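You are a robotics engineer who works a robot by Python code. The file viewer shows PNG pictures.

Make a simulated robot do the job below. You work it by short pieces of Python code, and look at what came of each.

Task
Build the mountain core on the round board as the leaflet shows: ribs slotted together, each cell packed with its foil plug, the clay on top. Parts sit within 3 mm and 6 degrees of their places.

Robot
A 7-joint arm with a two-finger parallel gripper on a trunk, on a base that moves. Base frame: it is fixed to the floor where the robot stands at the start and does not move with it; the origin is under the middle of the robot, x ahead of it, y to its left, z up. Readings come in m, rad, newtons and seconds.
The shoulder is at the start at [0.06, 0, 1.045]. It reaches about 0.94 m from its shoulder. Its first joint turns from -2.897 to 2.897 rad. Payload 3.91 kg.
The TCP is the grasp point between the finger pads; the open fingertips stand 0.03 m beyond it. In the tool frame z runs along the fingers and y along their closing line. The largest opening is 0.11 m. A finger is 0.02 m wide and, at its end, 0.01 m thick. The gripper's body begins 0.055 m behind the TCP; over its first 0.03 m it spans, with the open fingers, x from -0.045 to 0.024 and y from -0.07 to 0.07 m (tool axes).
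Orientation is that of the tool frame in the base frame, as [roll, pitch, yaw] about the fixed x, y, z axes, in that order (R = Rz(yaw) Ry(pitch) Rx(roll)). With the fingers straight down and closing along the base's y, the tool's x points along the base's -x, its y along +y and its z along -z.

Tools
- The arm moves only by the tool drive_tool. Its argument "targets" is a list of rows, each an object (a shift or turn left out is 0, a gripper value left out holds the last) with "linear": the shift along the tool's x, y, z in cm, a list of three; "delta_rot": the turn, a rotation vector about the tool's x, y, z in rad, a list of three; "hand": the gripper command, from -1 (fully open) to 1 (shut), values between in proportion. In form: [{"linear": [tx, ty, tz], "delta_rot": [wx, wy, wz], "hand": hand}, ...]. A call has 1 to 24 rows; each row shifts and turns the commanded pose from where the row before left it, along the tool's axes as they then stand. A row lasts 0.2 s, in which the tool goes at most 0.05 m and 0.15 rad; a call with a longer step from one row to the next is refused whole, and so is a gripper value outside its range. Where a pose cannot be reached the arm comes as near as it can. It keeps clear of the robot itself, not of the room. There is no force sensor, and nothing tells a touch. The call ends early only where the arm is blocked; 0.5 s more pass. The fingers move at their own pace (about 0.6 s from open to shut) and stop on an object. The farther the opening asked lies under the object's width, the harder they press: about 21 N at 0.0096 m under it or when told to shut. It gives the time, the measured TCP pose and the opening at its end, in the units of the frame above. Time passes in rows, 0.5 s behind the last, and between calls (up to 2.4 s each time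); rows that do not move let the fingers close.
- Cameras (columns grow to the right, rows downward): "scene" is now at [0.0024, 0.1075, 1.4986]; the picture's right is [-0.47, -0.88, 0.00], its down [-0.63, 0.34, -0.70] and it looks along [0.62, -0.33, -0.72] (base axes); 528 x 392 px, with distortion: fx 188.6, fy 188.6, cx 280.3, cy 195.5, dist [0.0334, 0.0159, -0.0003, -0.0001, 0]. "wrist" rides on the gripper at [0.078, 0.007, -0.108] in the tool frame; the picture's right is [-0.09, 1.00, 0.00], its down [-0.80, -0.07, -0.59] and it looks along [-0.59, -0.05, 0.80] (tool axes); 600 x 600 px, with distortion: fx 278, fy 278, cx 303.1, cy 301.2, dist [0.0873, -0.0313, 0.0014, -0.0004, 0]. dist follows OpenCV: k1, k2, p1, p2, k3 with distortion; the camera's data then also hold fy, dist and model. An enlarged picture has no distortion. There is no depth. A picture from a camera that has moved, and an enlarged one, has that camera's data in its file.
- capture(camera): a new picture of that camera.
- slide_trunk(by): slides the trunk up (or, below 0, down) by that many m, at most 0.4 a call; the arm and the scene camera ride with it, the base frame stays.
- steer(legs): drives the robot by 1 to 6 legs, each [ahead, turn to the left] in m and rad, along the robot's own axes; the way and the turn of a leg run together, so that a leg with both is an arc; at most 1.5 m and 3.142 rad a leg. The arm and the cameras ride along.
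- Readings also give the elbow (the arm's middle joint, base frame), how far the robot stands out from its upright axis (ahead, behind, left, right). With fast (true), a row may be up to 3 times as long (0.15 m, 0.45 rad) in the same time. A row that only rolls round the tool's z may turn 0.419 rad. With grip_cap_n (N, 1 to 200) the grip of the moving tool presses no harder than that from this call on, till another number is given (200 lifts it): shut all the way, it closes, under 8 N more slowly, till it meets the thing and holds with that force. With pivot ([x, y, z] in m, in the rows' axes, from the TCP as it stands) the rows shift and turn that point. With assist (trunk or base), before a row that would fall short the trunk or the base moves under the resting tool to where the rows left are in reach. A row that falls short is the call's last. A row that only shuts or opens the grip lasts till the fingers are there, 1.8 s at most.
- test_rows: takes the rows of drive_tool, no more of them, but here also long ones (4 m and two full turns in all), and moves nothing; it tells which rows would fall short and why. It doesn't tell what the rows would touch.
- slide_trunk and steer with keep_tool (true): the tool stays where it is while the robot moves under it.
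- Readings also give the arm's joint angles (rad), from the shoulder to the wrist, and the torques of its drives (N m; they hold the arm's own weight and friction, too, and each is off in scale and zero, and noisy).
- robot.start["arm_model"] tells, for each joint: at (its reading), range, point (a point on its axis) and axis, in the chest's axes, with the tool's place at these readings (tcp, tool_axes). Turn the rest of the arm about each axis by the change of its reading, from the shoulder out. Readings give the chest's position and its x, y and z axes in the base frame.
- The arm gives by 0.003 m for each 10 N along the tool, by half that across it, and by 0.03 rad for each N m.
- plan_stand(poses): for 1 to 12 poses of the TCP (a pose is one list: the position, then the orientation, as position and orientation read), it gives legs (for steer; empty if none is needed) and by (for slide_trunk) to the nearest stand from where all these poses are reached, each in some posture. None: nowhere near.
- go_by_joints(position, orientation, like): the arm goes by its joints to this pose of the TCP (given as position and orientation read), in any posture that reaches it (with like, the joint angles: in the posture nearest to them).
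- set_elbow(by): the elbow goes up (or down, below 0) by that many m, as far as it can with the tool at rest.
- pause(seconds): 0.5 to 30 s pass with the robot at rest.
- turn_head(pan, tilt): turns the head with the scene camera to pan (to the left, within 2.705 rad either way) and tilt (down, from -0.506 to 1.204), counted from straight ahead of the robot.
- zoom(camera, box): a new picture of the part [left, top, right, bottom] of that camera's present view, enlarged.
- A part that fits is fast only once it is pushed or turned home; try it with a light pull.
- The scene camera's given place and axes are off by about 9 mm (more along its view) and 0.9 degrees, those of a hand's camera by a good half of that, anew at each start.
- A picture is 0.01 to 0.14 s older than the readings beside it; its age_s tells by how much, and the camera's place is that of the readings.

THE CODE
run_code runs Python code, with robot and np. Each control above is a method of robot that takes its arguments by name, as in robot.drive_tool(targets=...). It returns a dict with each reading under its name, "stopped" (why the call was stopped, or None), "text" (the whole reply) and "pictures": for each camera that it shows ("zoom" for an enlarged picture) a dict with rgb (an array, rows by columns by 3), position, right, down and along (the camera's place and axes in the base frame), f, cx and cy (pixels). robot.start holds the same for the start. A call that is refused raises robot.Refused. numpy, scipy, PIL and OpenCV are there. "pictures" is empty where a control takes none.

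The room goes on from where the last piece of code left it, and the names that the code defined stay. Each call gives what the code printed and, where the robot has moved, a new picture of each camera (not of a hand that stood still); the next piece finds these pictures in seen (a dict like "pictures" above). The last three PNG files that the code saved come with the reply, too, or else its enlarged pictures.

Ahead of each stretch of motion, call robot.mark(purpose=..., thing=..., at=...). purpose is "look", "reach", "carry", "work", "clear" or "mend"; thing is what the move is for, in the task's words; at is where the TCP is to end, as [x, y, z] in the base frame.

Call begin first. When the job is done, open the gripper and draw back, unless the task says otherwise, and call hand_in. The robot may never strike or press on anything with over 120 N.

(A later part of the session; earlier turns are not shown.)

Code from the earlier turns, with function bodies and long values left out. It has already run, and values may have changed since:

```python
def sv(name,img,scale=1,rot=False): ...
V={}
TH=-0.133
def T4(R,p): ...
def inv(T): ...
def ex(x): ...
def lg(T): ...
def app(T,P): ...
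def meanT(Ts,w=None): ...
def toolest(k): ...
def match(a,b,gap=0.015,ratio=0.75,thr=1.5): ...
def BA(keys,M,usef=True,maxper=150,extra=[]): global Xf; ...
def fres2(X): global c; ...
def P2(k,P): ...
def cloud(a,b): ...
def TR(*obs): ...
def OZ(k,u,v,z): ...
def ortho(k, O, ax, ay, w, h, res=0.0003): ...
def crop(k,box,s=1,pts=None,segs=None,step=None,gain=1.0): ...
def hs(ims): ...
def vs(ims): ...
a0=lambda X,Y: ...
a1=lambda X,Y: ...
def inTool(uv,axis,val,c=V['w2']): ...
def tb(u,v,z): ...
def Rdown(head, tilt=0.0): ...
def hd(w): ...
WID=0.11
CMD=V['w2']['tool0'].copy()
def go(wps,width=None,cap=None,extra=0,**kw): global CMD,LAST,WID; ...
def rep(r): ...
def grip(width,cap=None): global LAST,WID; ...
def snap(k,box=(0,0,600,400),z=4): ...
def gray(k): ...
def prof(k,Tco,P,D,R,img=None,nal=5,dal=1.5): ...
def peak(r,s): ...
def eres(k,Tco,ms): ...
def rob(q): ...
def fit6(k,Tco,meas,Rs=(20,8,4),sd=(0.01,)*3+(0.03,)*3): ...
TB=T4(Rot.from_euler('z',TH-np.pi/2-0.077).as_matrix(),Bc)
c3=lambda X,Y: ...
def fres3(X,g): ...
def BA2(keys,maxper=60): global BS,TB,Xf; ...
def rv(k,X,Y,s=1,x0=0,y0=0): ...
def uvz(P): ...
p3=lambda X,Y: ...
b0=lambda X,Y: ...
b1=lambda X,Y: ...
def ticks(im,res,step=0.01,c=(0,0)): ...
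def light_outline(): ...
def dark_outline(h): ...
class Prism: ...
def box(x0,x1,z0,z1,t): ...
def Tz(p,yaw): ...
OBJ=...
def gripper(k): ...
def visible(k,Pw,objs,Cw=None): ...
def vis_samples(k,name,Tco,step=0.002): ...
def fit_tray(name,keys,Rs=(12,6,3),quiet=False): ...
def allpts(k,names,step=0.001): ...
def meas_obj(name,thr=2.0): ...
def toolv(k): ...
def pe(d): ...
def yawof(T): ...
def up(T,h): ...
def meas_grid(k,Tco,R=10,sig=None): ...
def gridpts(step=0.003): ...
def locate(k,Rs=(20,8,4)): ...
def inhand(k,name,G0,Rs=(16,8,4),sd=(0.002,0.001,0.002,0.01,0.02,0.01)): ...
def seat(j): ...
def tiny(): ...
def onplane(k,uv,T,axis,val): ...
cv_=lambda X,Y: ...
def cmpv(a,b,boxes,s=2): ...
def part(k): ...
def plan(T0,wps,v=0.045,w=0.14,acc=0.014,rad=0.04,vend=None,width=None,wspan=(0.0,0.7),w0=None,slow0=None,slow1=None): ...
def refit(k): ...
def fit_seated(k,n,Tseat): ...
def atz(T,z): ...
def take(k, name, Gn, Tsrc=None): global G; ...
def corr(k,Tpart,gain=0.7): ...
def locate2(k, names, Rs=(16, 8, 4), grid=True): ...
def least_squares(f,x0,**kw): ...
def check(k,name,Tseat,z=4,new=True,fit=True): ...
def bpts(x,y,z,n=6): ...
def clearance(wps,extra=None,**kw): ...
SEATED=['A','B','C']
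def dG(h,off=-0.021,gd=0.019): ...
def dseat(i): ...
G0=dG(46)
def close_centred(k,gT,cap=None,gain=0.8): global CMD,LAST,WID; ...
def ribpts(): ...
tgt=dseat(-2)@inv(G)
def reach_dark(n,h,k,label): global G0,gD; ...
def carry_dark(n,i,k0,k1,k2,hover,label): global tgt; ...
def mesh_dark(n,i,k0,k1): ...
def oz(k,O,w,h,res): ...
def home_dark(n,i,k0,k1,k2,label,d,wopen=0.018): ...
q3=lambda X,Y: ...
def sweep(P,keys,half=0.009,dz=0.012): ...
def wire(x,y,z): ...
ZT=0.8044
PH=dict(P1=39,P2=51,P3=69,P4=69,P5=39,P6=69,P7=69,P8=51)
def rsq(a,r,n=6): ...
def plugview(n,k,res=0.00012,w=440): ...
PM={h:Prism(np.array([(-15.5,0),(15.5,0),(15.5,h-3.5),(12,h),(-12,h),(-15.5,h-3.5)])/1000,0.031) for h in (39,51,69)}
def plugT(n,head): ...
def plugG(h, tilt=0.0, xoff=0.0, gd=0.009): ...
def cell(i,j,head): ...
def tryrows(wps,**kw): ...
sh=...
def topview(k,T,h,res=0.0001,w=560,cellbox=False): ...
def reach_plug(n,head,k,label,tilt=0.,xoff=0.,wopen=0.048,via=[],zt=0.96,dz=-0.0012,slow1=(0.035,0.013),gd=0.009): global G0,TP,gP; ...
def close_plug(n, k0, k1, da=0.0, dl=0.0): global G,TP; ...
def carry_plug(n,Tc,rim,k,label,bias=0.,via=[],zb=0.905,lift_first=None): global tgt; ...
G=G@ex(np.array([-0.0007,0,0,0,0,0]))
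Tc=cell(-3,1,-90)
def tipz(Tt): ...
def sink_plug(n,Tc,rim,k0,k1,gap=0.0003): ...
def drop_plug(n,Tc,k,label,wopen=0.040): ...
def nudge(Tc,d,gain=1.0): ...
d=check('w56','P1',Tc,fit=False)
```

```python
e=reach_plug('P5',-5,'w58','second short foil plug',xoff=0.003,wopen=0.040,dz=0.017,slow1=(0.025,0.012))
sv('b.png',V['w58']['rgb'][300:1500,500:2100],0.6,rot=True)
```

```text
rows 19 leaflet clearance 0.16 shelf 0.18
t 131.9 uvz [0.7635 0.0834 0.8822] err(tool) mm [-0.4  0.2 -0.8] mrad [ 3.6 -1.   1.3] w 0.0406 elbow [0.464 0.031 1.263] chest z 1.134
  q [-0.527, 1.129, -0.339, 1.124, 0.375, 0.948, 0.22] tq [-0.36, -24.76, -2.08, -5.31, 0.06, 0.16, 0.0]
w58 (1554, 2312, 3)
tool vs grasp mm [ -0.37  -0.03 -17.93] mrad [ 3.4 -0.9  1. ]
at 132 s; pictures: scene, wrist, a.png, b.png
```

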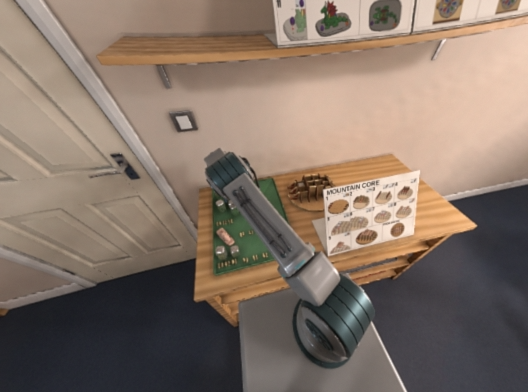

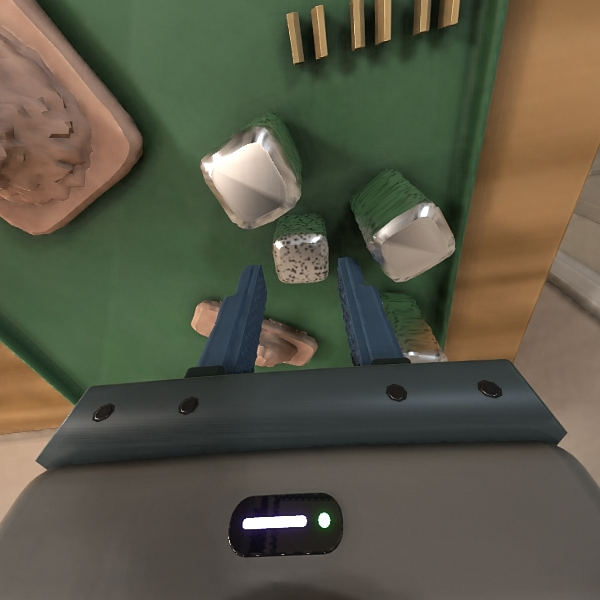

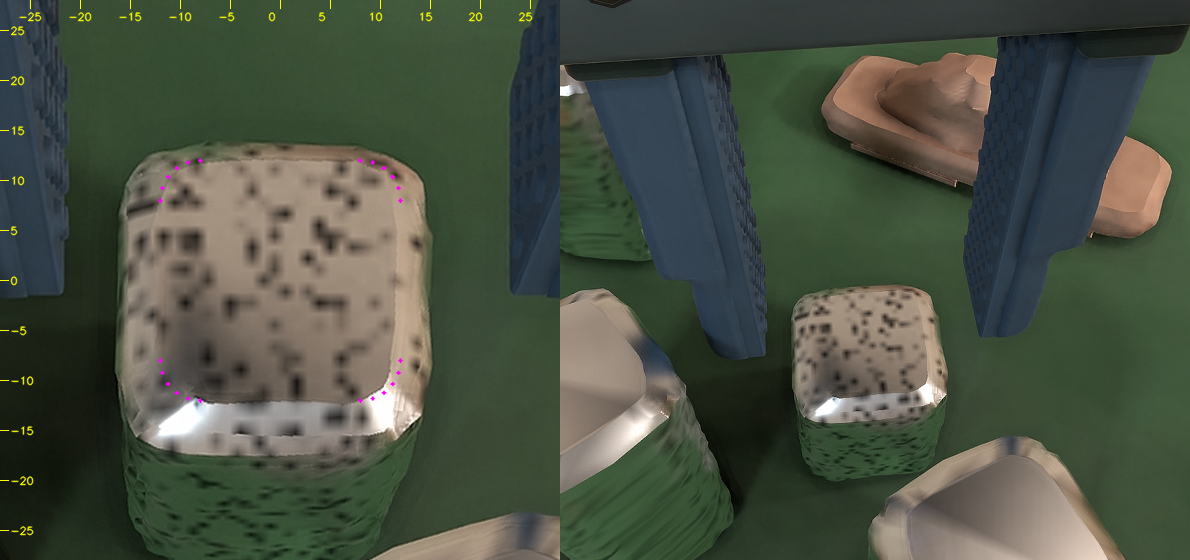

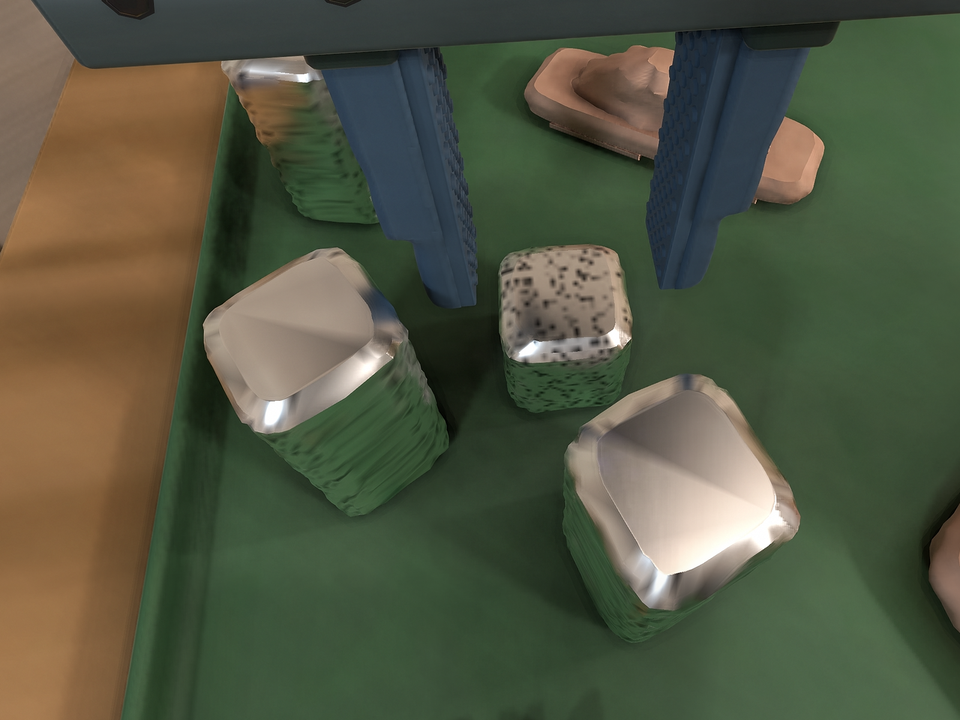

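```python
r=go([up(CMD,-0.0185)],v=0.008,acc=0.006)
snap('w59',z=4);print('tool vs grasp',pe(lg(inv(gP)@toolv('w59'))))
im0=topview('w59',TP,39)
im=close_plug('P5','w59','w60',0,0.5)
sv('a.png',hs([im0,im]))
```

```text
t 133.0 uvz [0.7618 0.0845 0.8626] err(tool) mm [1.3 1.1 0.3] mrad [ 3.6 -1.   1.3] w 0.0406 elbow [0.464 0.032 1.255] chest z 1.134
  q [-0.524, 1.155, -0.33, 1.126, 0.379, 0.918, 0.216] tq [-0.75, -25.32, -2.1, -5.28, 0.08, 0.01, -0.07]
w59 (1554, 2312, 3)
tool vs grasp mm [1.27 0.31 1.77] mrad [ 4.  -0.5  1.3]
t 133.8 uvz [0.7618 0.0843 0.8624] err(tool) mm [1.4 0.9 0.5] mrad [ 3.6 -1.   1.3] w 0.032 elbow [0.464 0.032 1.255] chest z 1.134
  q [-0.524, 1.155, -0.33, 1.127, 0.379, 0.916, 0.216] tq [0.18, -25.48, -2.29, -4.99, 0.04, -0.02, -0.08]
w60 (1554, 2312, 3)
G vs nominal mm [1.28 0.3  1.87] mrad [0.  0.6 0. ]
at 134 s; pictures: scene, wrist, a.png
```

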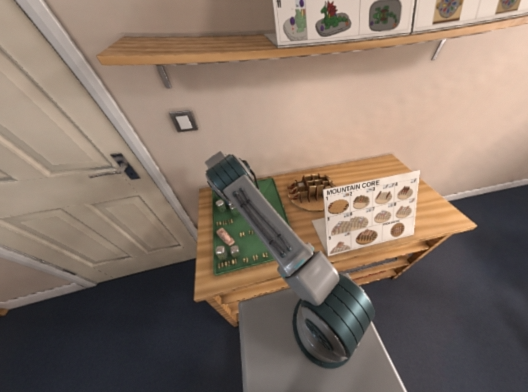

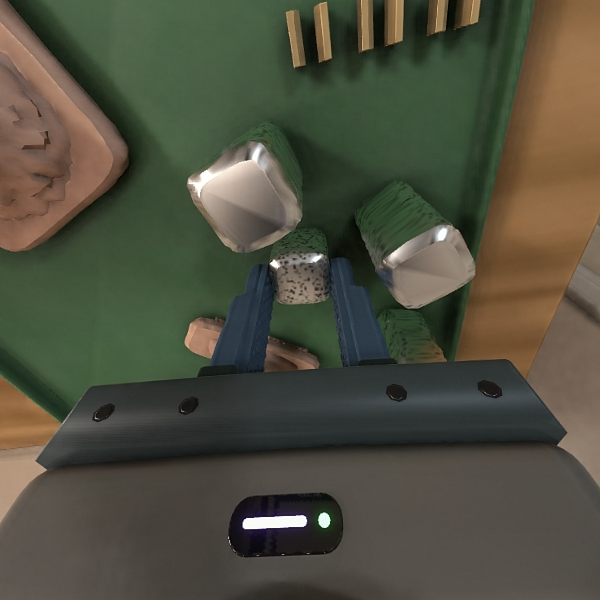

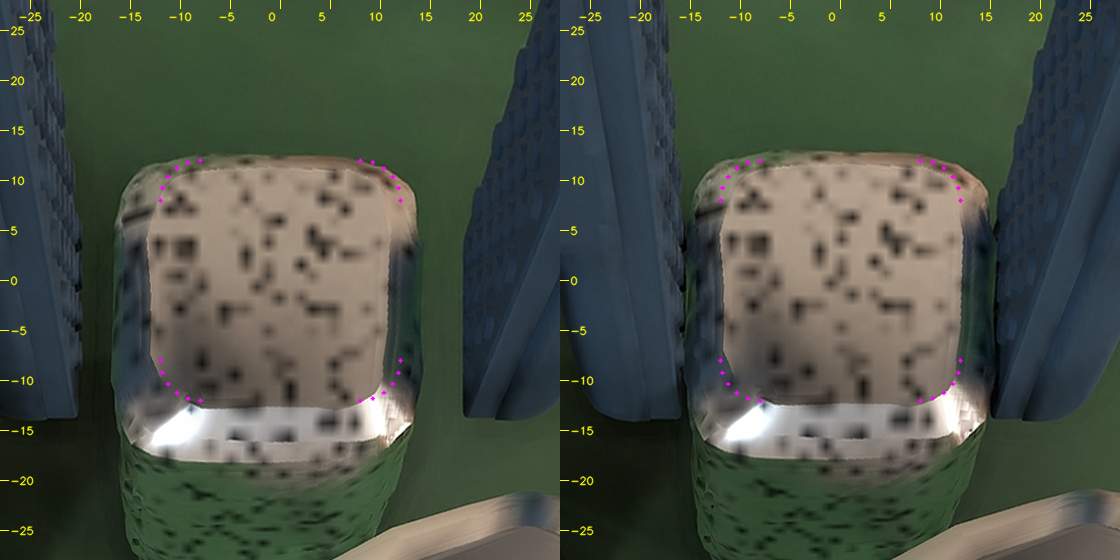

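```python
G=G@ex(np.array([-0.0004,0,0,0,0,0]))
Tc=cell(-3,-1,-90)
d=carry_plug('P5',Tc,0.046,'w61','second short foil plug',bias=-0.001)
def finish_plug(n,Tc,rim,k0,label,ks_):
    d=sink_plug(n,Tc,rim,k0,ks_[0])
    zexp=rim-tipz(Tc@inv(G))
    if d[2]>zexp+0.004: print('NOT DOWN');return
    if max(abs(d[:2]))>0.0013:
        nudge(Tc,d);d=check(ks_[1],n,Tc,fit=False)
    if max(abs(d[:2]))<0.0016: drop_plug(n,Tc,ks_[2],label)
    else: print('NOT RELEASED')
if max(abs(d[:2]))<0.004:
    sv('b.png',topview('w61',part('w61'),39),0.6)
    finish_plug('P5',Tc,0.046,'w61','second short foil plug',['w62','w63','w64'])
```

```text
rows 19 leaflet clearance 0.119 shelf 0.177
t 138.1 uvz [ 0.7348 -0.2965  0.9269] err(tool) mm [-0.7 -0.2 -1.6] mrad [0.6 2.6 1.2] w 0.0324 elbow [ 0.485 -0.117  1.306] chest z 1.1348
  q [-0.133, 1.031, -0.665, 1.374, 0.695, 0.977, 0.946] tq [-0.43, -23.39, -5.14, -4.25, 0.0, -0.02, -0.06]
w61 (1554, 2312, 3)
w61 [(197, 0.6), (153, 0.7), (170, 0.4), (270, 1.0), (4, 1.3), (103, 0.3), (143, 0.5)] vs reading mm [ 0.83 -0.44  0.52] mrad [-0.4  3.4  1.3] | vs cmd mm [ 0.02 -0.97 -0.94] mrad [0.6 5.7 2.7]
part vs seat mm [-1.35 -0.   52.96] mrad [-0.6  5.7 -2.7]
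t 139.6 uvz [ 0.7309 -0.2963  0.8925] err(tool) mm [ 0.2 -3.7 -1. ] mrad [ 2.  -2.4  3.1] w 0.0324 elbow [ 0.495 -0.115  1.282] chest z 1.136
  q [-0.134, 1.093, -0.661, 1.375, 0.742, 0.929, 0.922] tq [-0.32, -22.07, -4.3, -3.94, 0.03, -0.06, 0.01]
w62 (1554, 2312, 3)
w62 [(135, 0.9), (106, 0.6), (109, 0.6), (246, 1.0), (7, 0.2), (142, 0.5)] vs reading mm [0.71 1.23 0.68] mrad [-0.2  4.2  0.3] | vs cmd mm [ 0.89 -1.99 -0.27] mrad [2.3 2.  3.8]
part vs seat mm [-0.76 -1.42 18.43] mrad [-1.8 -2.  -1.9]
tip over rim mm 0.5
t 140.1 uvz [ 0.735  -0.2971  0.8924] err(tool) mm [ 0.5 -1.1 -0.9] mrad [ 2.  -2.4  1.1] w 0.0324 elbow [ 0.496 -0.117  1.284] chest z 1.1359
  q [-0.133, 1.096, -0.663, 1.365, 0.74, 0.934, 0.925] tq [-0.1, -22.15, -4.93, -3.79, 0.02, -0.13, 0.01]
w63 (1554, 2312, 3)
w63 [(145, 0.6), (68, 1.0), (111, 0.5), (241, 0.9), (7, 1.1), (147, 0.7)] vs reading mm [ 0.64 -0.33  0.94] mrad [1.7 5.3 2.6] | vs cmd mm [ 1.42 -1.4  -0.47] mrad [4.3 2.9 4.1]
part vs seat mm [-0.58  0.47 18.63] mrad [-3.8 -1.1 -2.2]
t 140.7 uvz [ 0.734  -0.2982  0.8923] err(tool) mm [-0.7 -1.9 -0.8] mrad [2.  0.6 0.1] w 0.04 elbow [ 0.498 -0.116  1.282] chest z 1.136
  q [-0.131, 1.096, -0.661, 1.365, 0.74, 0.932, 0.922] tq [0.04, -21.59, -4.63, -3.5, 0.03, -0.02, 0.01]
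w64 (1554, 2312, 3)
w64 [(142, 0.7), (148, 1.0), (128, 0.9), (198, 1.0), (9, 0.7), (151, 0.7)] vs reading mm [1.35 0.06 0.94] mrad [-1.9  1.4  1.6] | vs cmd mm [ 0.37 -1.89 -0.15] mrad [-0.3  0.7  2.3]
at 141 s; pictures: scene, wrist, b.png, a.png
```

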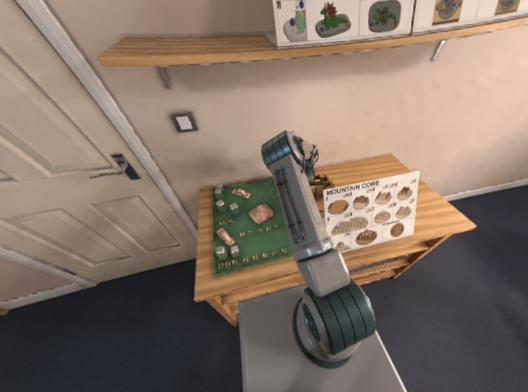

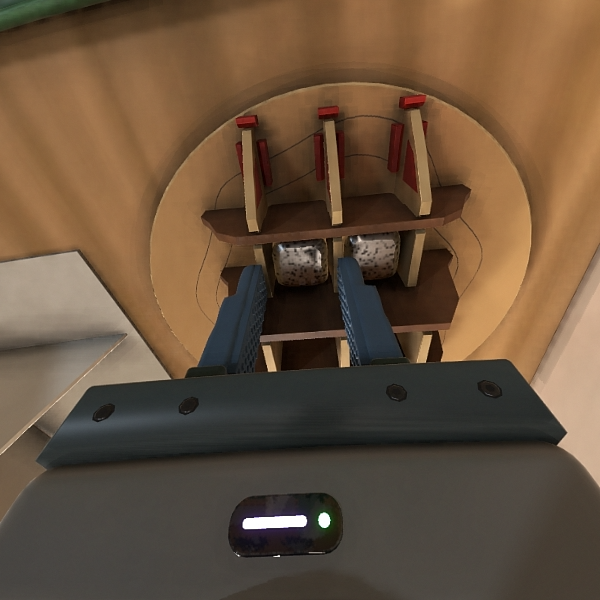

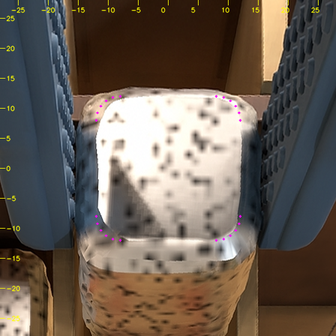

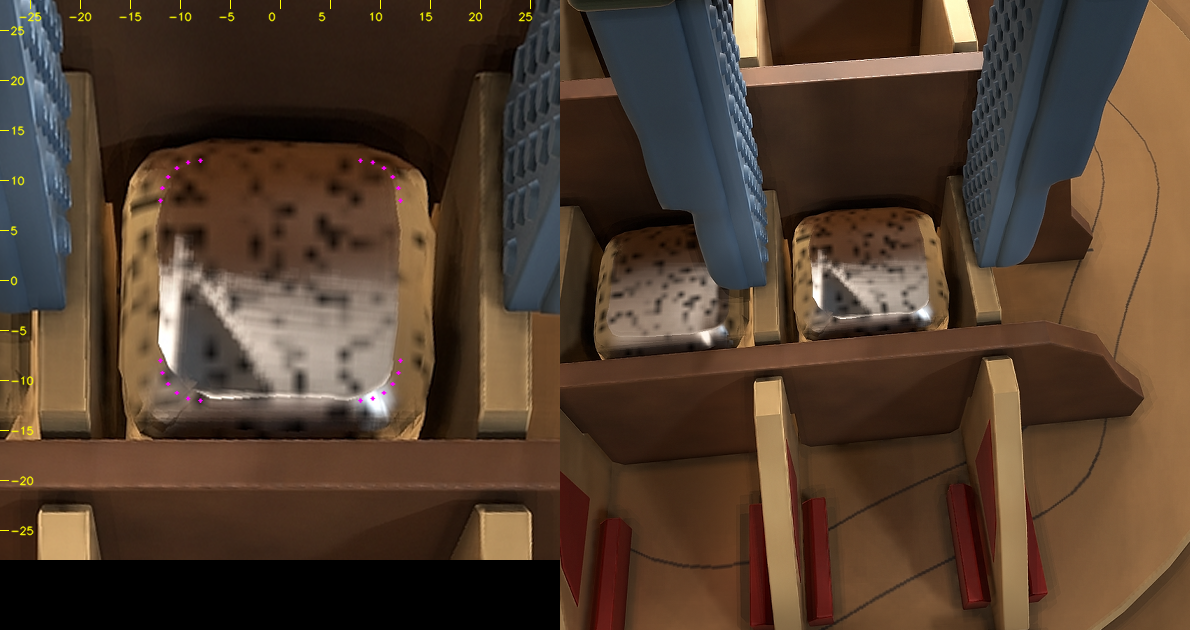

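```python
e=reach_plug('P8',-89,'w65','first middle-height foil plug',wopen=0.046,dz=-0.0005)
```

```text
rows 19 leaflet clearance 0.071 shelf 0.18
t 144.9 uvz [0.4893 0.0959 0.8796] err(tool) mm [ 1.3  1.2 -3.7] mrad [3.6 0.  4.2] w 0.0456 elbow [0.309 0.106 1.387] chest z 1.1355
  q [-1.047, 0.763, -0.529, 2.143, 0.888, 0.469, 1.353] tq [0.04, -16.81, -2.76, -1.91, 0.11, -0.01, -0.07]
w65 (1554, 2312, 3)
tool vs grasp mm [ 0.9   1.13 -3.84] mrad [ 3.4 -0.4  3.9]
at 145 s; pictures: scene, wrist, a.png
```

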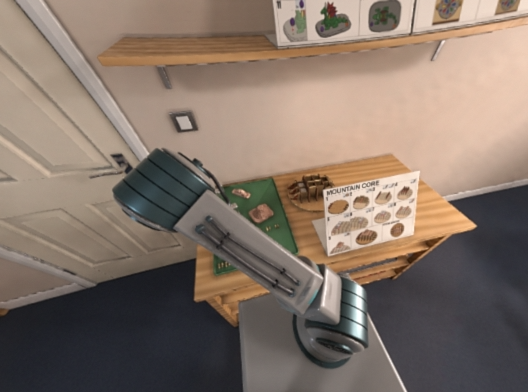

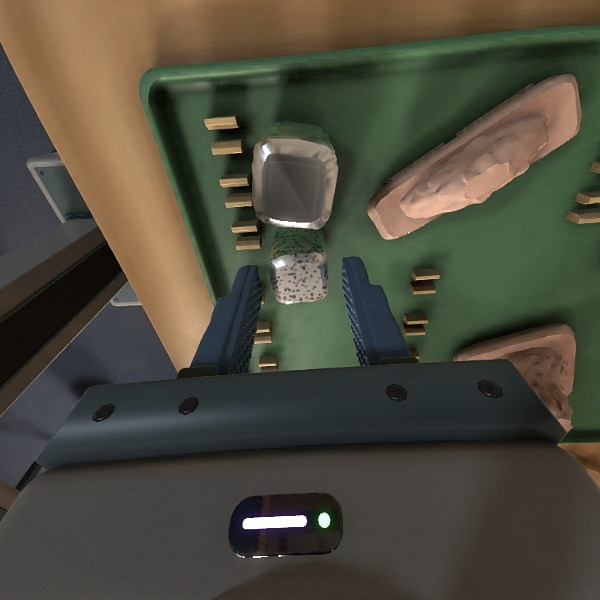

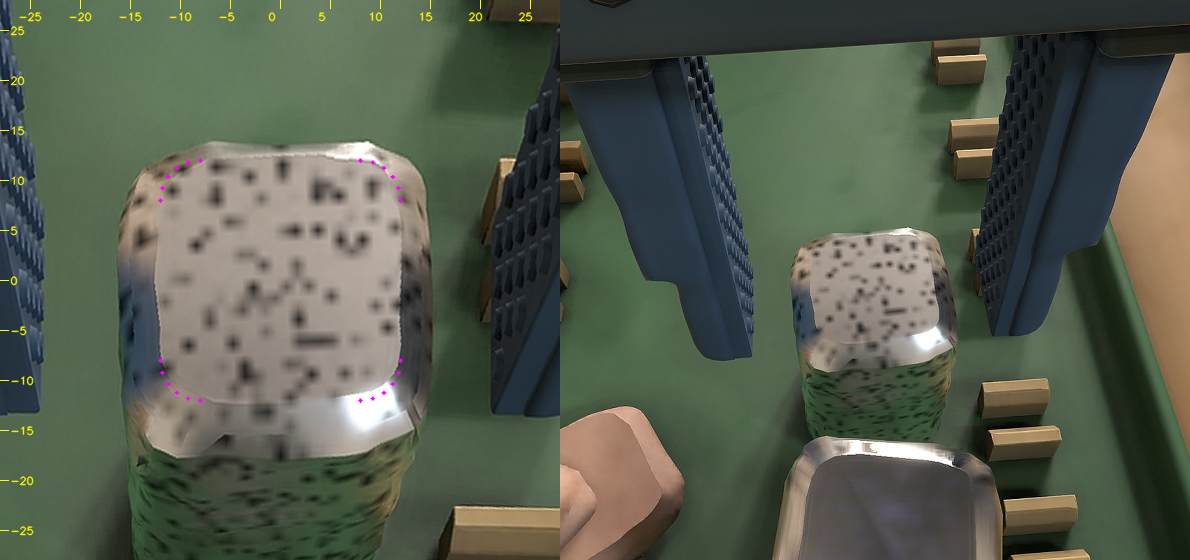

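```python
def close_plug(n,k0,k1,da=0.,dl=0.,cap=8):
    global G,TP,CMD,WID,LAST
    TP=TP@ex(np.array([da/1000,dl/1000,0,0,0,0]));g=TP@inv(G0)
    e=lg(inv(g)@toolv(k0));ez=toolv(k0)[2,3]-g[2,3];C=CMD.copy()
    if abs(e[1])>0.001: C=C@ex(np.array([0,-0.8*e[1],0,0,0,0]))
    if ez>0.0015: C=up(C,-ez)
    dd=lg(inv(CMD)@C);moved=np.linalg.norm(dd)>1e-6
    rows=([dict(linear=[float(x) for x in dd[:3]*100])] if moved else [])+[dict(hand=1.0)]
    LAST=robot.drive_tool(targets=rows,grip_cap_n=cap);CMD=C;WID=LAST['width'];rep(LAST)
    snap(k1,z=4)
    Gm=inv(toolv(k1) if moved else meanT([toolv(k1),toolv(k0)]))@TP;d=lg(inv(G0)@Gm)
    G=G0@ex(np.array([d[0],0,d[2],0,d[4],0]));G[1,3]=0.0003;print('G vs nominal',pe(lg(inv(G0)@G)))
    OBJ[n]=[PM[PH[n]],toolv(k1)@G]
    return topview(k1,toolv(k1)@G,PH[n])
sv('a.png',close_plug('P8','w65','w66',0.2,0.2))
```

```text
t 146.3 uvz [0.4885 0.0946 0.8758] err(tool) mm [ 0.   0.4 -3.7] mrad [5.6 0.  4.2] w 0.032 elbow [0.31  0.104 1.384] chest z 1.1355
  q [-1.037, 0.771, -0.517, 2.143, 0.899, 0.459, 1.344] tq [-1.04, -16.79, -3.09, -1.64, 0.06, 0.02, -0.01]
w66 (1554, 2312, 3)
G vs nominal mm [-0.06  0.3   0.48] mrad [ 0.  -0.2  0. ]
at 146 s; pictures: scene, wrist, a.png
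```

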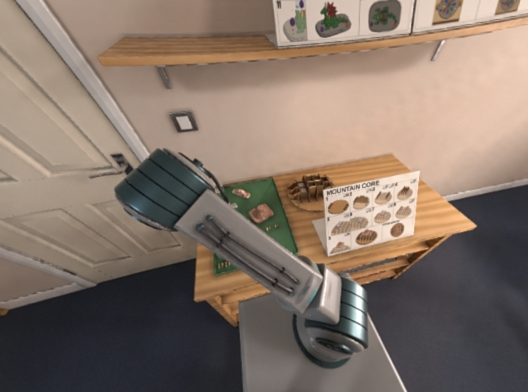

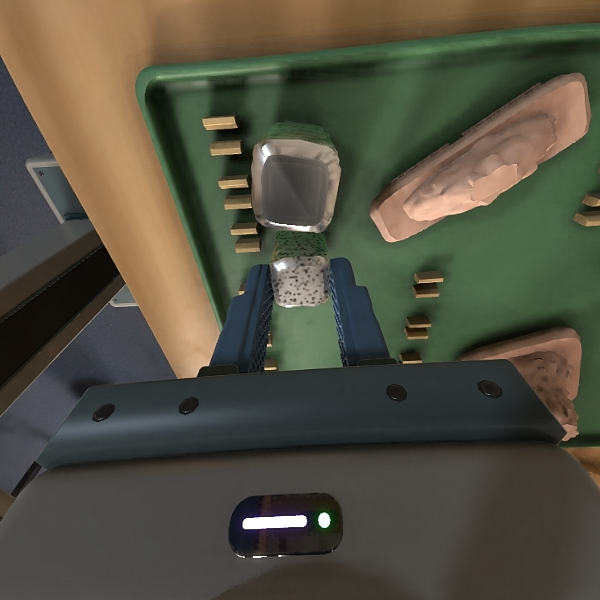

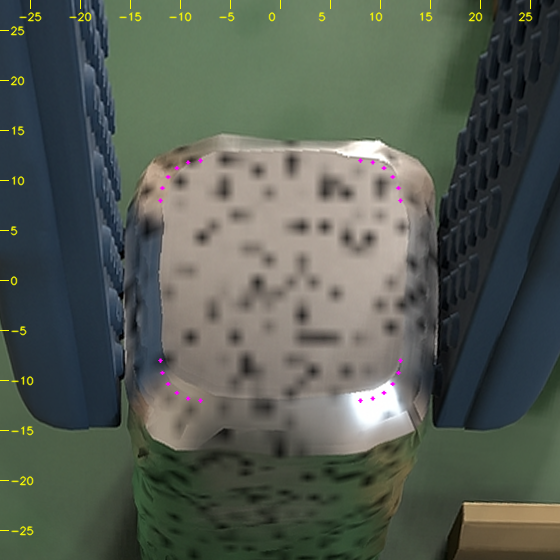

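```python
G=G@ex(np.array([0.0006,0,0,0,0,0]))
Tc=cell(3,1,-90)
d=carry_plug('P8',Tc,0.058,'w67','first middle-height foil plug',bias=0.0015,zb=0.918,via=[T4(Rdown(TH-1.6),tb(0.70,-0.17,0.918+0.072))])
if max(abs(d[:2]))<0.004:
    sv('b.png',topview('w67',part('w67'),51),0.6)
    finish_plug('P8',Tc,0.058,'w67','first middle-height foil plug',['w68','w69','w70'])
```

```text
rows 21 leaflet clearance 0.099 shelf 0.15
t 151.0 uvz [ 0.7666 -0.4246  0.9517] err(tool) mm [ 0.  -0.3 -1. ] mrad [0.6 0.8 1.2] w 0.032 elbow [ 0.501 -0.217  1.247] chest z 1.1348
  q [0.143, 1.192, -0.703, 0.918, 0.693, 1.223, 0.915] tq [0.31, -25.45, -4.58, -4.9, 0.05, 0.1, 0.01]
w67 (1554, 2312, 3)
w67 [(203, 0.7), (203, 0.3), (284, 1.4), (165, 0.8), (286, 0.4), (289, 0.8), (265, 0.7)] vs reading mm [ 0.26 -1.57 -0.02] mrad [-3.9 -1.2  1. ] | vs cmd mm [-0.14 -1.57 -1.04] mrad [-3.6 -1.4  2.6]
part vs seat mm [ 1.74 -0.31 65.05] mrad [ 3.6 -1.4 -2.6]
t 153.0 uvz [ 0.7656 -0.4217  0.9059] err(tool) mm [ 1.3 -1.7 -2.4] mrad [-1.9 -0.2  3. ] w 0.032 elbow [ 0.502 -0.217  1.226] chest z 1.1348
  q [0.147, 1.251, -0.675, 0.927, 0.705, 1.155, 0.911] tq [-0.19, -26.24, -4.33, -4.82, 0.04, 0.01, -0.04]
w68 (1554, 2312, 3)
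w68 [(186, 0.9), (210, 0.4), (220, 1.3), (132, 0.9), (239, 0.5), (241, 0.7), (178, 0.9)] vs reading mm [ 0.03 -0.24 -0.02] mrad [-3.7 -1.6  0.7] | vs cmd mm [ 0.88 -1.6  -2.3 ] mrad [-5.8 -2.1  4.3]
part vs seat mm [-0.89 -0.26 19.09] mrad [ 3.3 -1.1 -2.4]
tip over rim mm 2.6
t 153.6 uvz [ 0.7648 -0.4239  0.9055] err(tool) mm [-1.  -2.3 -2. ] mrad [ 0.1 -1.2  4. ] w 0.0401 elbow [ 0.502 -0.217  1.226] chest z 1.1348
  q [0.148, 1.251, -0.675, 0.925, 0.703, 1.159, 0.911] tq [-0.63, -25.95, -4.23, -4.22, 0.09, -0.1, -0.04]
w70 (1554, 2312, 3)
w70 [(226, 0.8), (243, 0.5), (210, 1.4), (152, 0.7), (239, 0.5), (241, 0.6), (164, 0.8)] vs reading mm [ 1.4  -0.43 -0.36] mrad [-3.1 -0.4  0.2] | vs cmd mm [ 0.28 -2.62 -2.79] mrad [-2.6 -1.6  4.4]
at 154 s; pictures: scene, wrist, b.png, a.png
```

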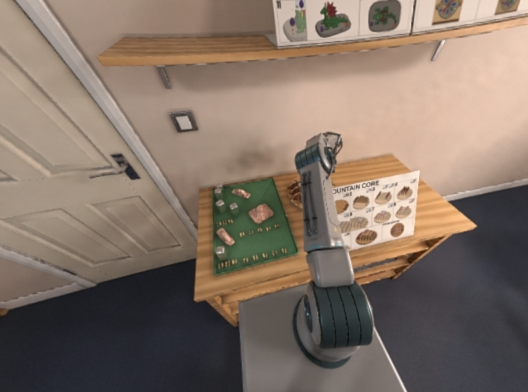

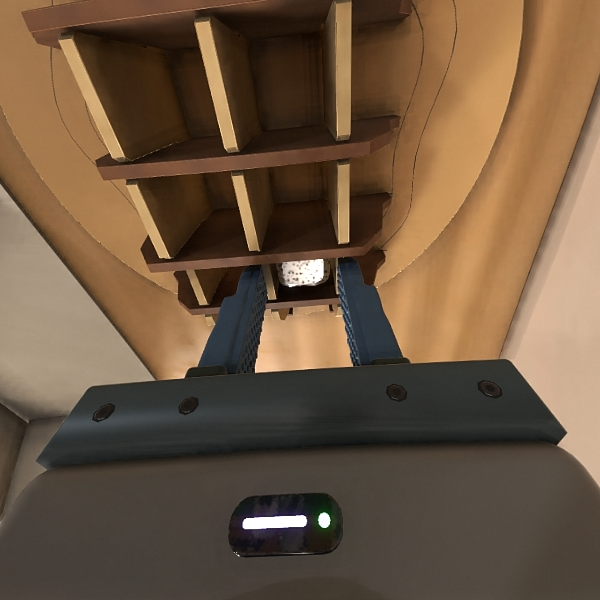

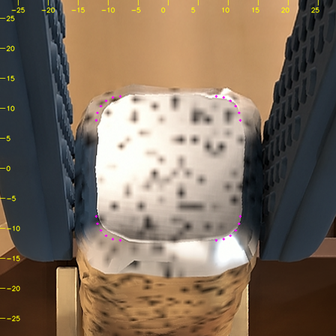

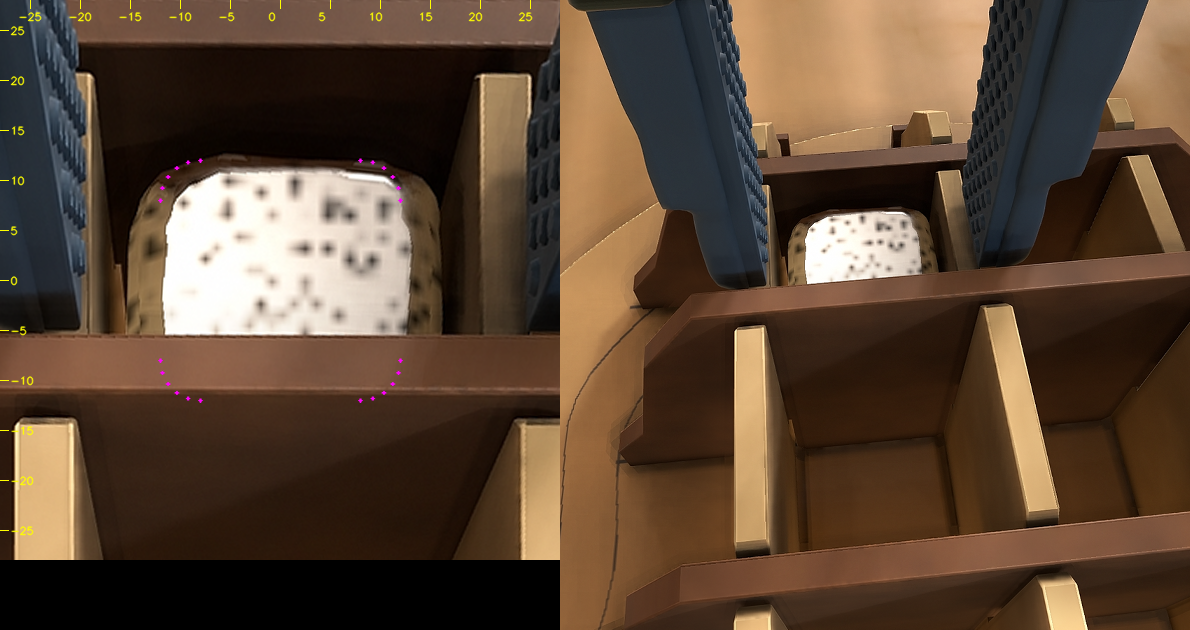

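```python
G0=plugG(51,22,0.003,0.0075);gP=plugT('P2',8)@inv(G0)
rows,path=plan(CMD,[atz(CMD,0.96),atz(gP,0.96),gP],rad=[0.02,0.025],slow0=(0.02,0.02),slow1=(0.035,0.013))
t=robot.test_rows(targets=rows[:24])['text'];print(len(rows),t)
print(np.round([np.linalg.norm(T[:3,3]-0.205*T[:3,2]-sh) for T in path],3))
assert 'every row' in t
e=reach_plug('P2',8,'w71','second middle-height foil plug',tilt=22,xoff=0.003,wopen=0.048,dz=0.0,gd=0.0075)
```

```text
21 every row is in reach
[0.688 0.688 0.686 0.673 0.661 0.651 0.645 0.642 0.641 0.644 0.649 0.657 0.668 0.681 0.697 0.712 0.714 0.715 0.716 0.717 0.717]
rows 21 leaflet clearance 0.151 shelf 0.173
t 158.2 uvz [0.8841 0.1372 0.8748] err(tool) mm [ 2.5  1.4 -0. ] mrad [1.6 2.  0. ] w 0.0474 elbow [0.485 0.03  1.175] chest z 1.1349
  q [-0.506, 1.381, -0.386, 0.648, 0.361, 0.782, 0.129] tq [-0.6, -27.82, -1.9, -5.57, -0.03, -0.45, -0.11]
w71 (1554, 2312, 3)
tool vs grasp mm [ 2.52  1.09 -0.7 ] mrad [2.1 1.3 0.2]
at 158 s; pictures: scene, wrist, a.png
```

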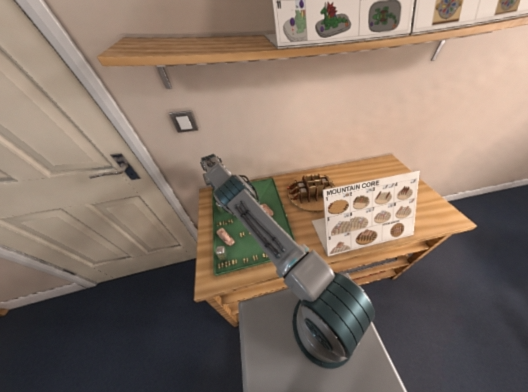

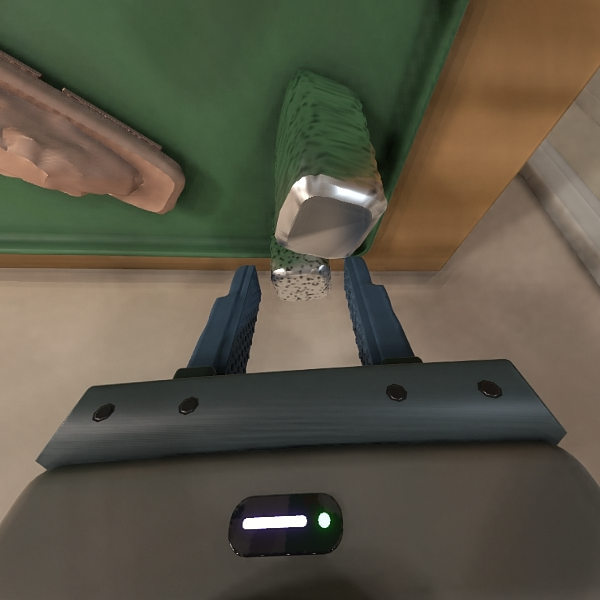

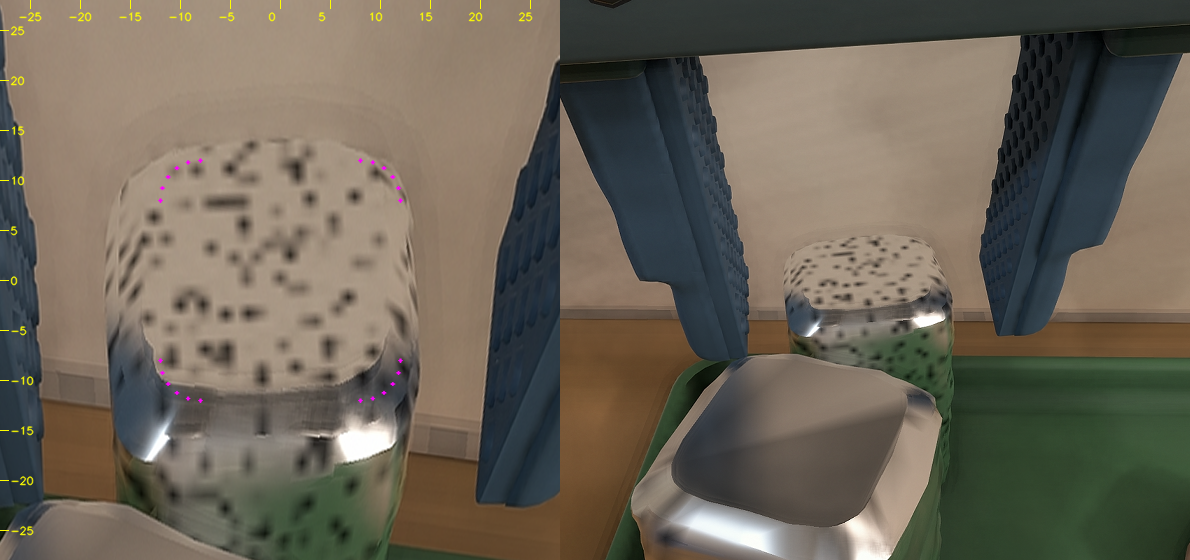

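```python
sv('a.png',hs([close_plug('P2','w71','w72',0.8,1.6),crop('w72',[700,700,1600,1500],0.7)[::-1,::-1]]))
```

```text
t 159.4 uvz [0.8844 0.1373 0.8745] err(tool) mm [2.4 1.5 0.4] mrad [1.6 2.  0. ] w 0.032 elbow [0.485 0.03  1.175] chest z 1.1349
  q [-0.506, 1.382, -0.387, 0.644, 0.361, 0.784, 0.129] tq [0.1, -26.85, -1.78, -6.22, 0.0, -0.37, -0.08]
w72 (1554, 2312, 3)
G vs nominal mm [3.34 0.3  0.46] mrad [ 0.  -1.3  0. ]
at 159 s; pictures: scene, wrist, a.png
```

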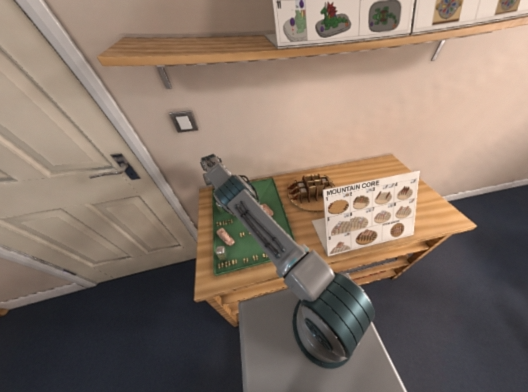

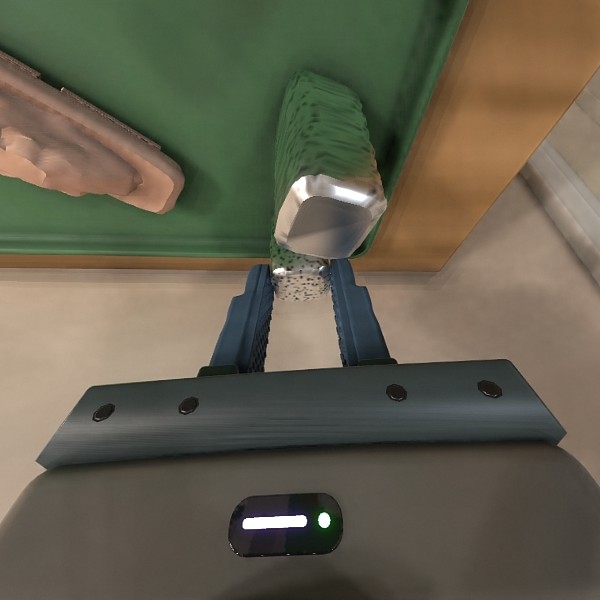

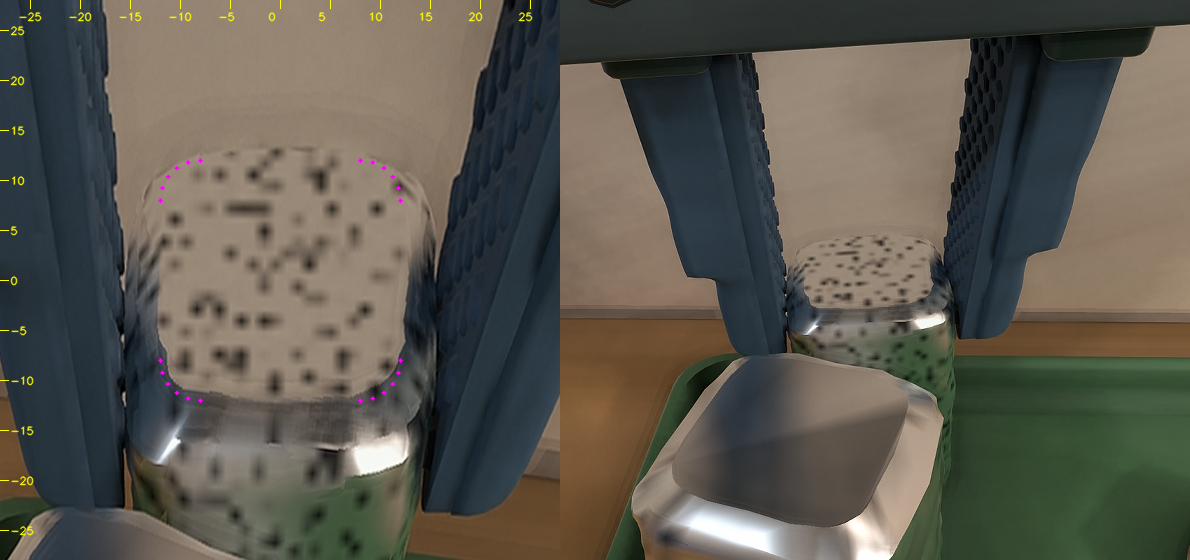

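```python
Tc=cell(3,-1,90);tgt=Tc@inv(G)
rows,path=plan(CMD,[up(CMD,0.918-ZT),up(tgt,0.103),up(tgt,0.064)],rad=[0.025,0.012])
t=robot.test_rows(targets=rows[:24])['text'];print(len(rows),t,np.round([np.linalg.norm(T[:3,3]-0.205*T[:3,2]-sh) for T in path],3).max())
assert 'every row' in t
d=carry_plug('P2',Tc,0.058,'w73','second middle-height foil plug',bias=0.0015,zb=0.918)
```

```text
20 every row is in reach 0.717
rows 21 leaflet clearance 0.105 shelf 0.147
t 164.0 uvz [ 0.7257 -0.4327  0.9527] err(tool) mm [-1.7 -0.9 -2.2] mrad [-4.4 -1.3  0.5] w 0.032 elbow [ 0.434 -0.342  1.265] chest z 1.1352
  q [0.616, 1.124, 0.131, 0.915, 0.227, 1.3, -2.138] tq [-0.53, -26.75, 1.75, -5.78, 0.32, 0.19, 0.03]
w73 (1554, 2312, 3)
w73 [(193, 0.7), (155, 0.9), (168, 0.8), (12, 0.7), (273, 1.0), (172, 0.6), (61, 1.0), (78, 0.6)] vs reading mm [0.07 0.27 0.2 ] mrad [ 0.2 -0.8  1.3] | vs cmd mm [-1.83 -0.75 -2.17] mrad [-3.7 -2.3  2.5]
part vs seat mm [-0.45 -1.45 66.73] mrad [ 4.4 -2.3 -0.9]
at 164 s; pictures: scene, wrist, a.png
```

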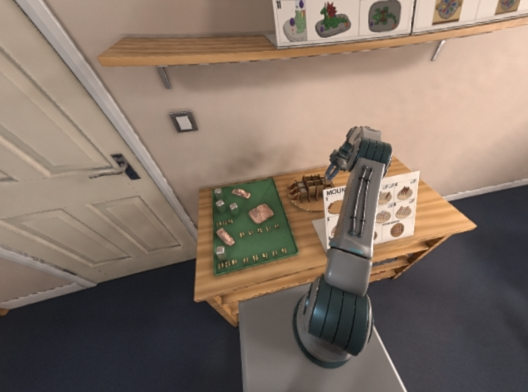

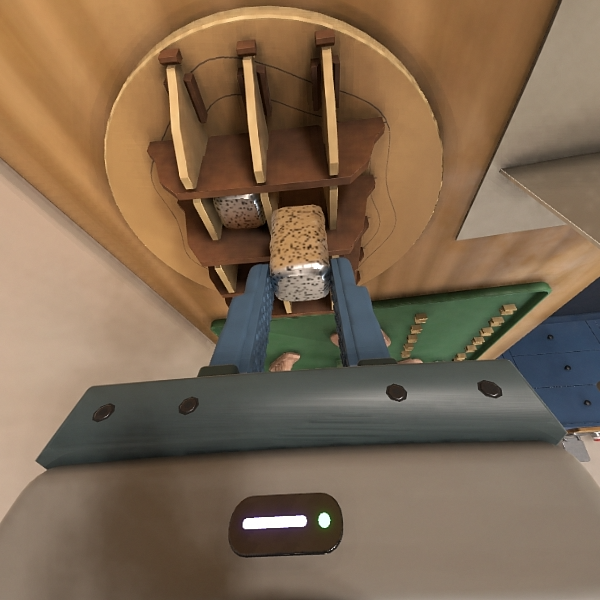

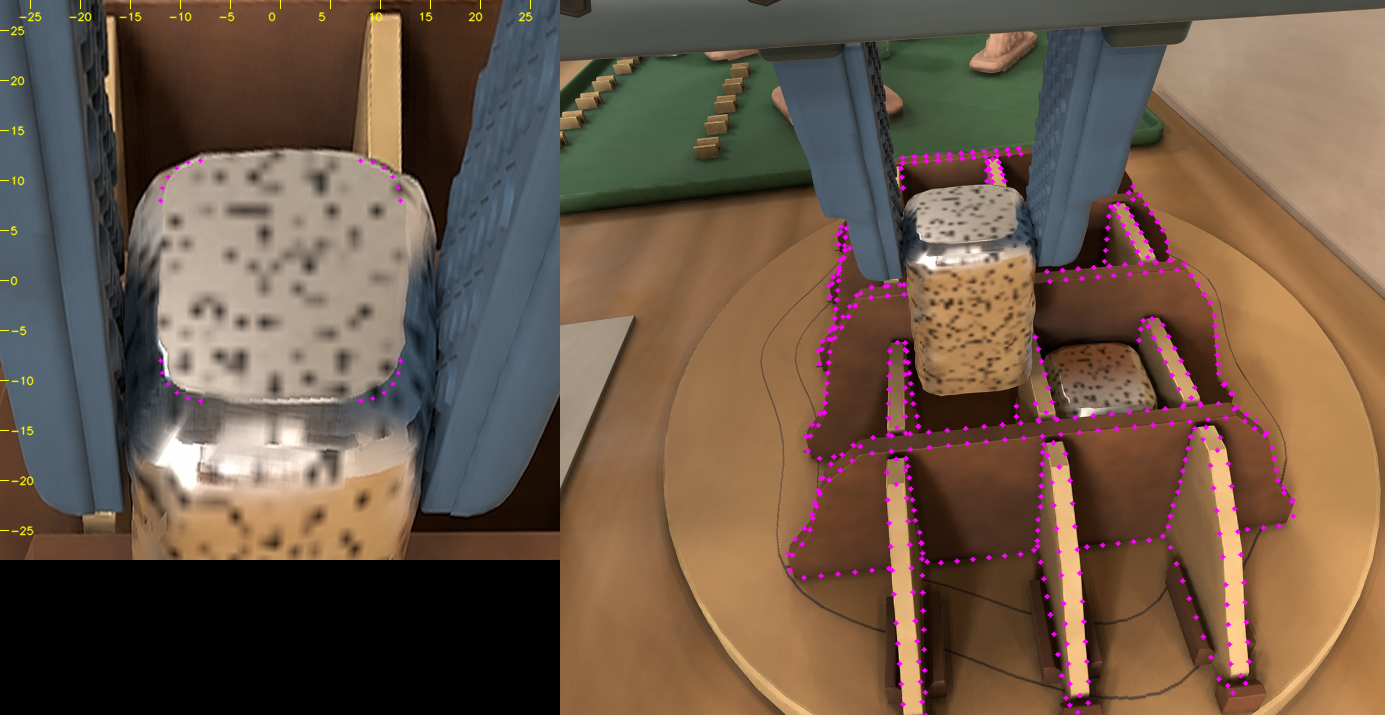

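```python
finish_plug('P2',Tc,0.058,'w73','second middle-height foil plug',['w74','w75','w76'])
```

```text
t 165.8 uvz [ 0.723  -0.433   0.9066] err(tool) mm [-0.6  0.2 -1.9] mrad [ 1.1 -0.9 -0.5] w 0.032 elbow [ 0.438 -0.349  1.242] chest z 1.1352
  q [0.625, 1.182, 0.138, 0.941, 0.223, 1.215, -2.169] tq [-0.14, -26.27, 1.67, -6.02, 0.33, 0.22, -0.08]
w74 (1554, 2312, 3)
w74 [(145, 0.8), (162, 1.1), (157, 0.7), (266, 1.0), (119, 0.7), (64, 0.4)] vs reading mm [-0.27  0.5   0.49] mrad [1.3 1.  1.4] | vs cmd mm [-0.6   1.51 -1.45] mrad [ 2.2 -0.6  1.6]
part vs seat mm [-1.24  1.7  20.07] mrad [-4.5  1.  -1.7]
tip over rim mm 1.4
t 166.3 uvz [ 0.7246 -0.4326  0.9056] err(tool) mm [ 0.4  0.4 -1.3] mrad [ 3.2 -3.9  2.3] w 0.032 elbow [ 0.439 -0.345  1.246] chest z 1.1352
  q [0.621, 1.183, 0.138, 0.937, 0.223, 1.215, -2.164] tq [-0.36, -26.44, 1.83, -5.59, 0.38, 0.18, -0.02]
w75 (1554, 2312, 3)
w75 [(144, 0.8), (166, 1.0), (146, 0.7), (254, 0.9), (119, 0.9), (62, 0.4)] vs reading mm [-0.58  0.64  0.92] mrad [0.1 2.  0.2] | vs cmd mm [-0.78  1.73 -0.66] mrad [ 2.7 -1.   2.2]
part vs seat mm [ 0.5   0.19 19.4 ] mrad [-4.7  0.6 -2.4]
t 166.9 uvz [ 0.7246 -0.4327  0.9057] err(tool) mm [ 0.5  0.3 -1.4] mrad [ 2.8 -1.9  1.3] w 0.0401 elbow [ 0.443 -0.345  1.245] chest z 1.1352
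  q [0.621, 1.183, 0.138, 0.937, 0.223, 1.215, -2.164] tq [-0.2, -25.45, 1.76, -5.85, 0.34, 0.31, -0.04]
w76 (1554, 2312, 3)
w76 [(130, 0.9), (195, 1.1), (206, 0.6), (255, 0.8), (120, 0.9), (74, 0.5)] vs reading mm [-0.76  0.59  0.89] mrad [0.6 0.8 1.1] | vs cmd mm [-0.89  1.64 -0.83] mrad [ 3.2 -1.   2.5]
at 167 s; pictures: scene, wrist, a.png
```

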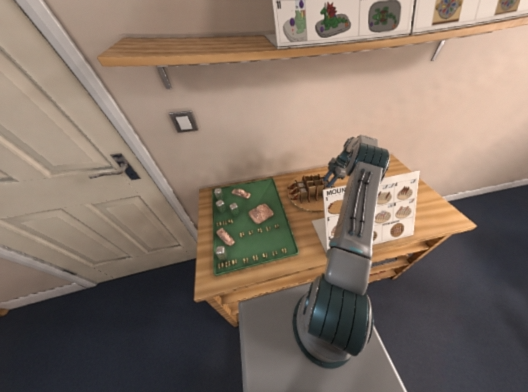

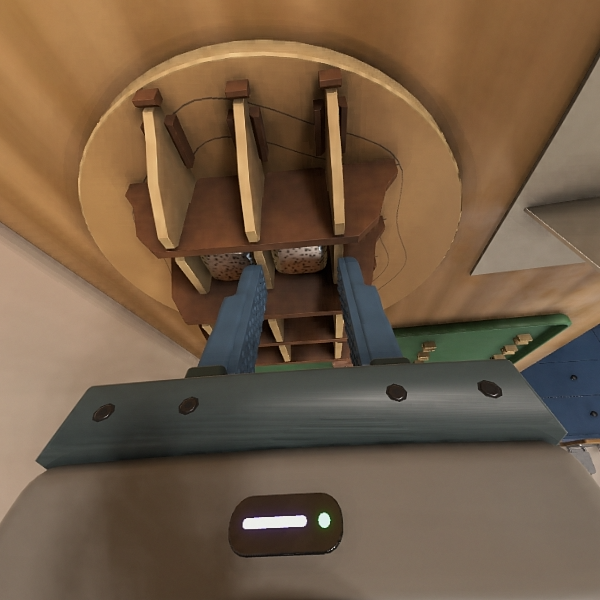

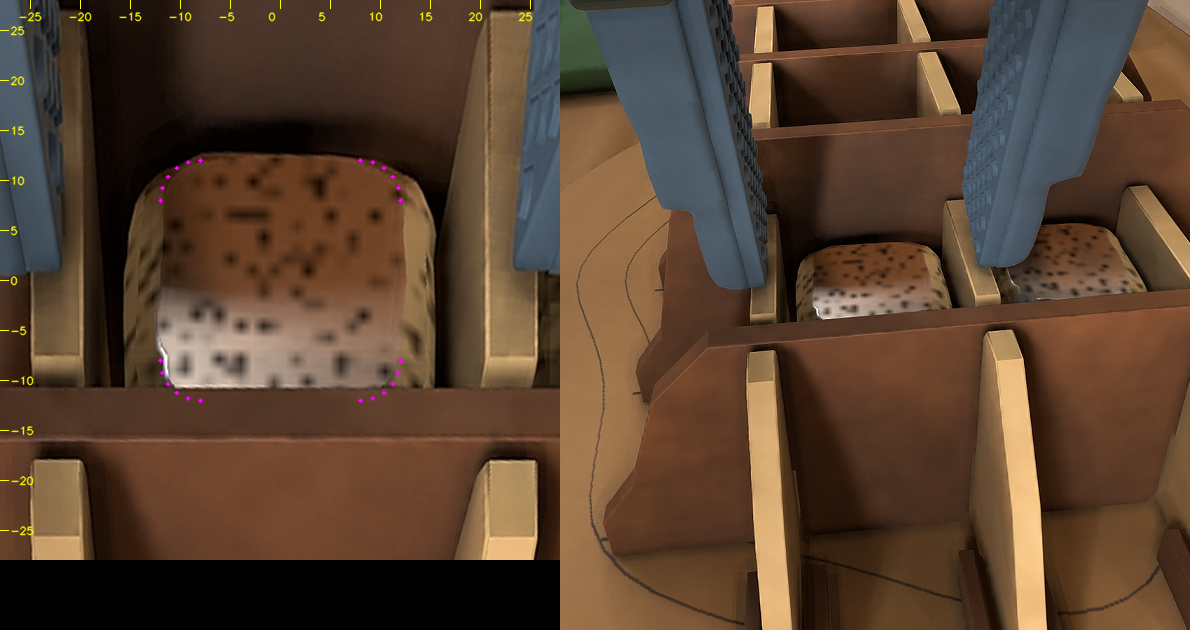

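```python
e=reach_plug('P6',18.5,'w77','first tall foil plug',wopen=0.048,dz=-0.001)
```

```text
rows 19 leaflet clearance 0.066 shelf 0.177
t 171.1 uvz [0.7076 0.0753 0.8958] err(tool) mm [-0.5  1.4 -2.4] mrad [-2.6  3.   1.3] w 0.0482 elbow [0.438 0.025 1.322] chest z 1.1336
  q [-0.543, 0.965, -0.276, 1.428, 0.323, 0.794, -0.188] tq [0.08, -23.26, -1.43, -4.74, 0.07, -0.05, -0.05]
w77 (1554, 2312, 3)
tool vs grasp mm [-0.48  0.95 -1.49] mrad [-1.7  2.2  1.3]
at 171 s; pictures: scene, wrist, a.png
```

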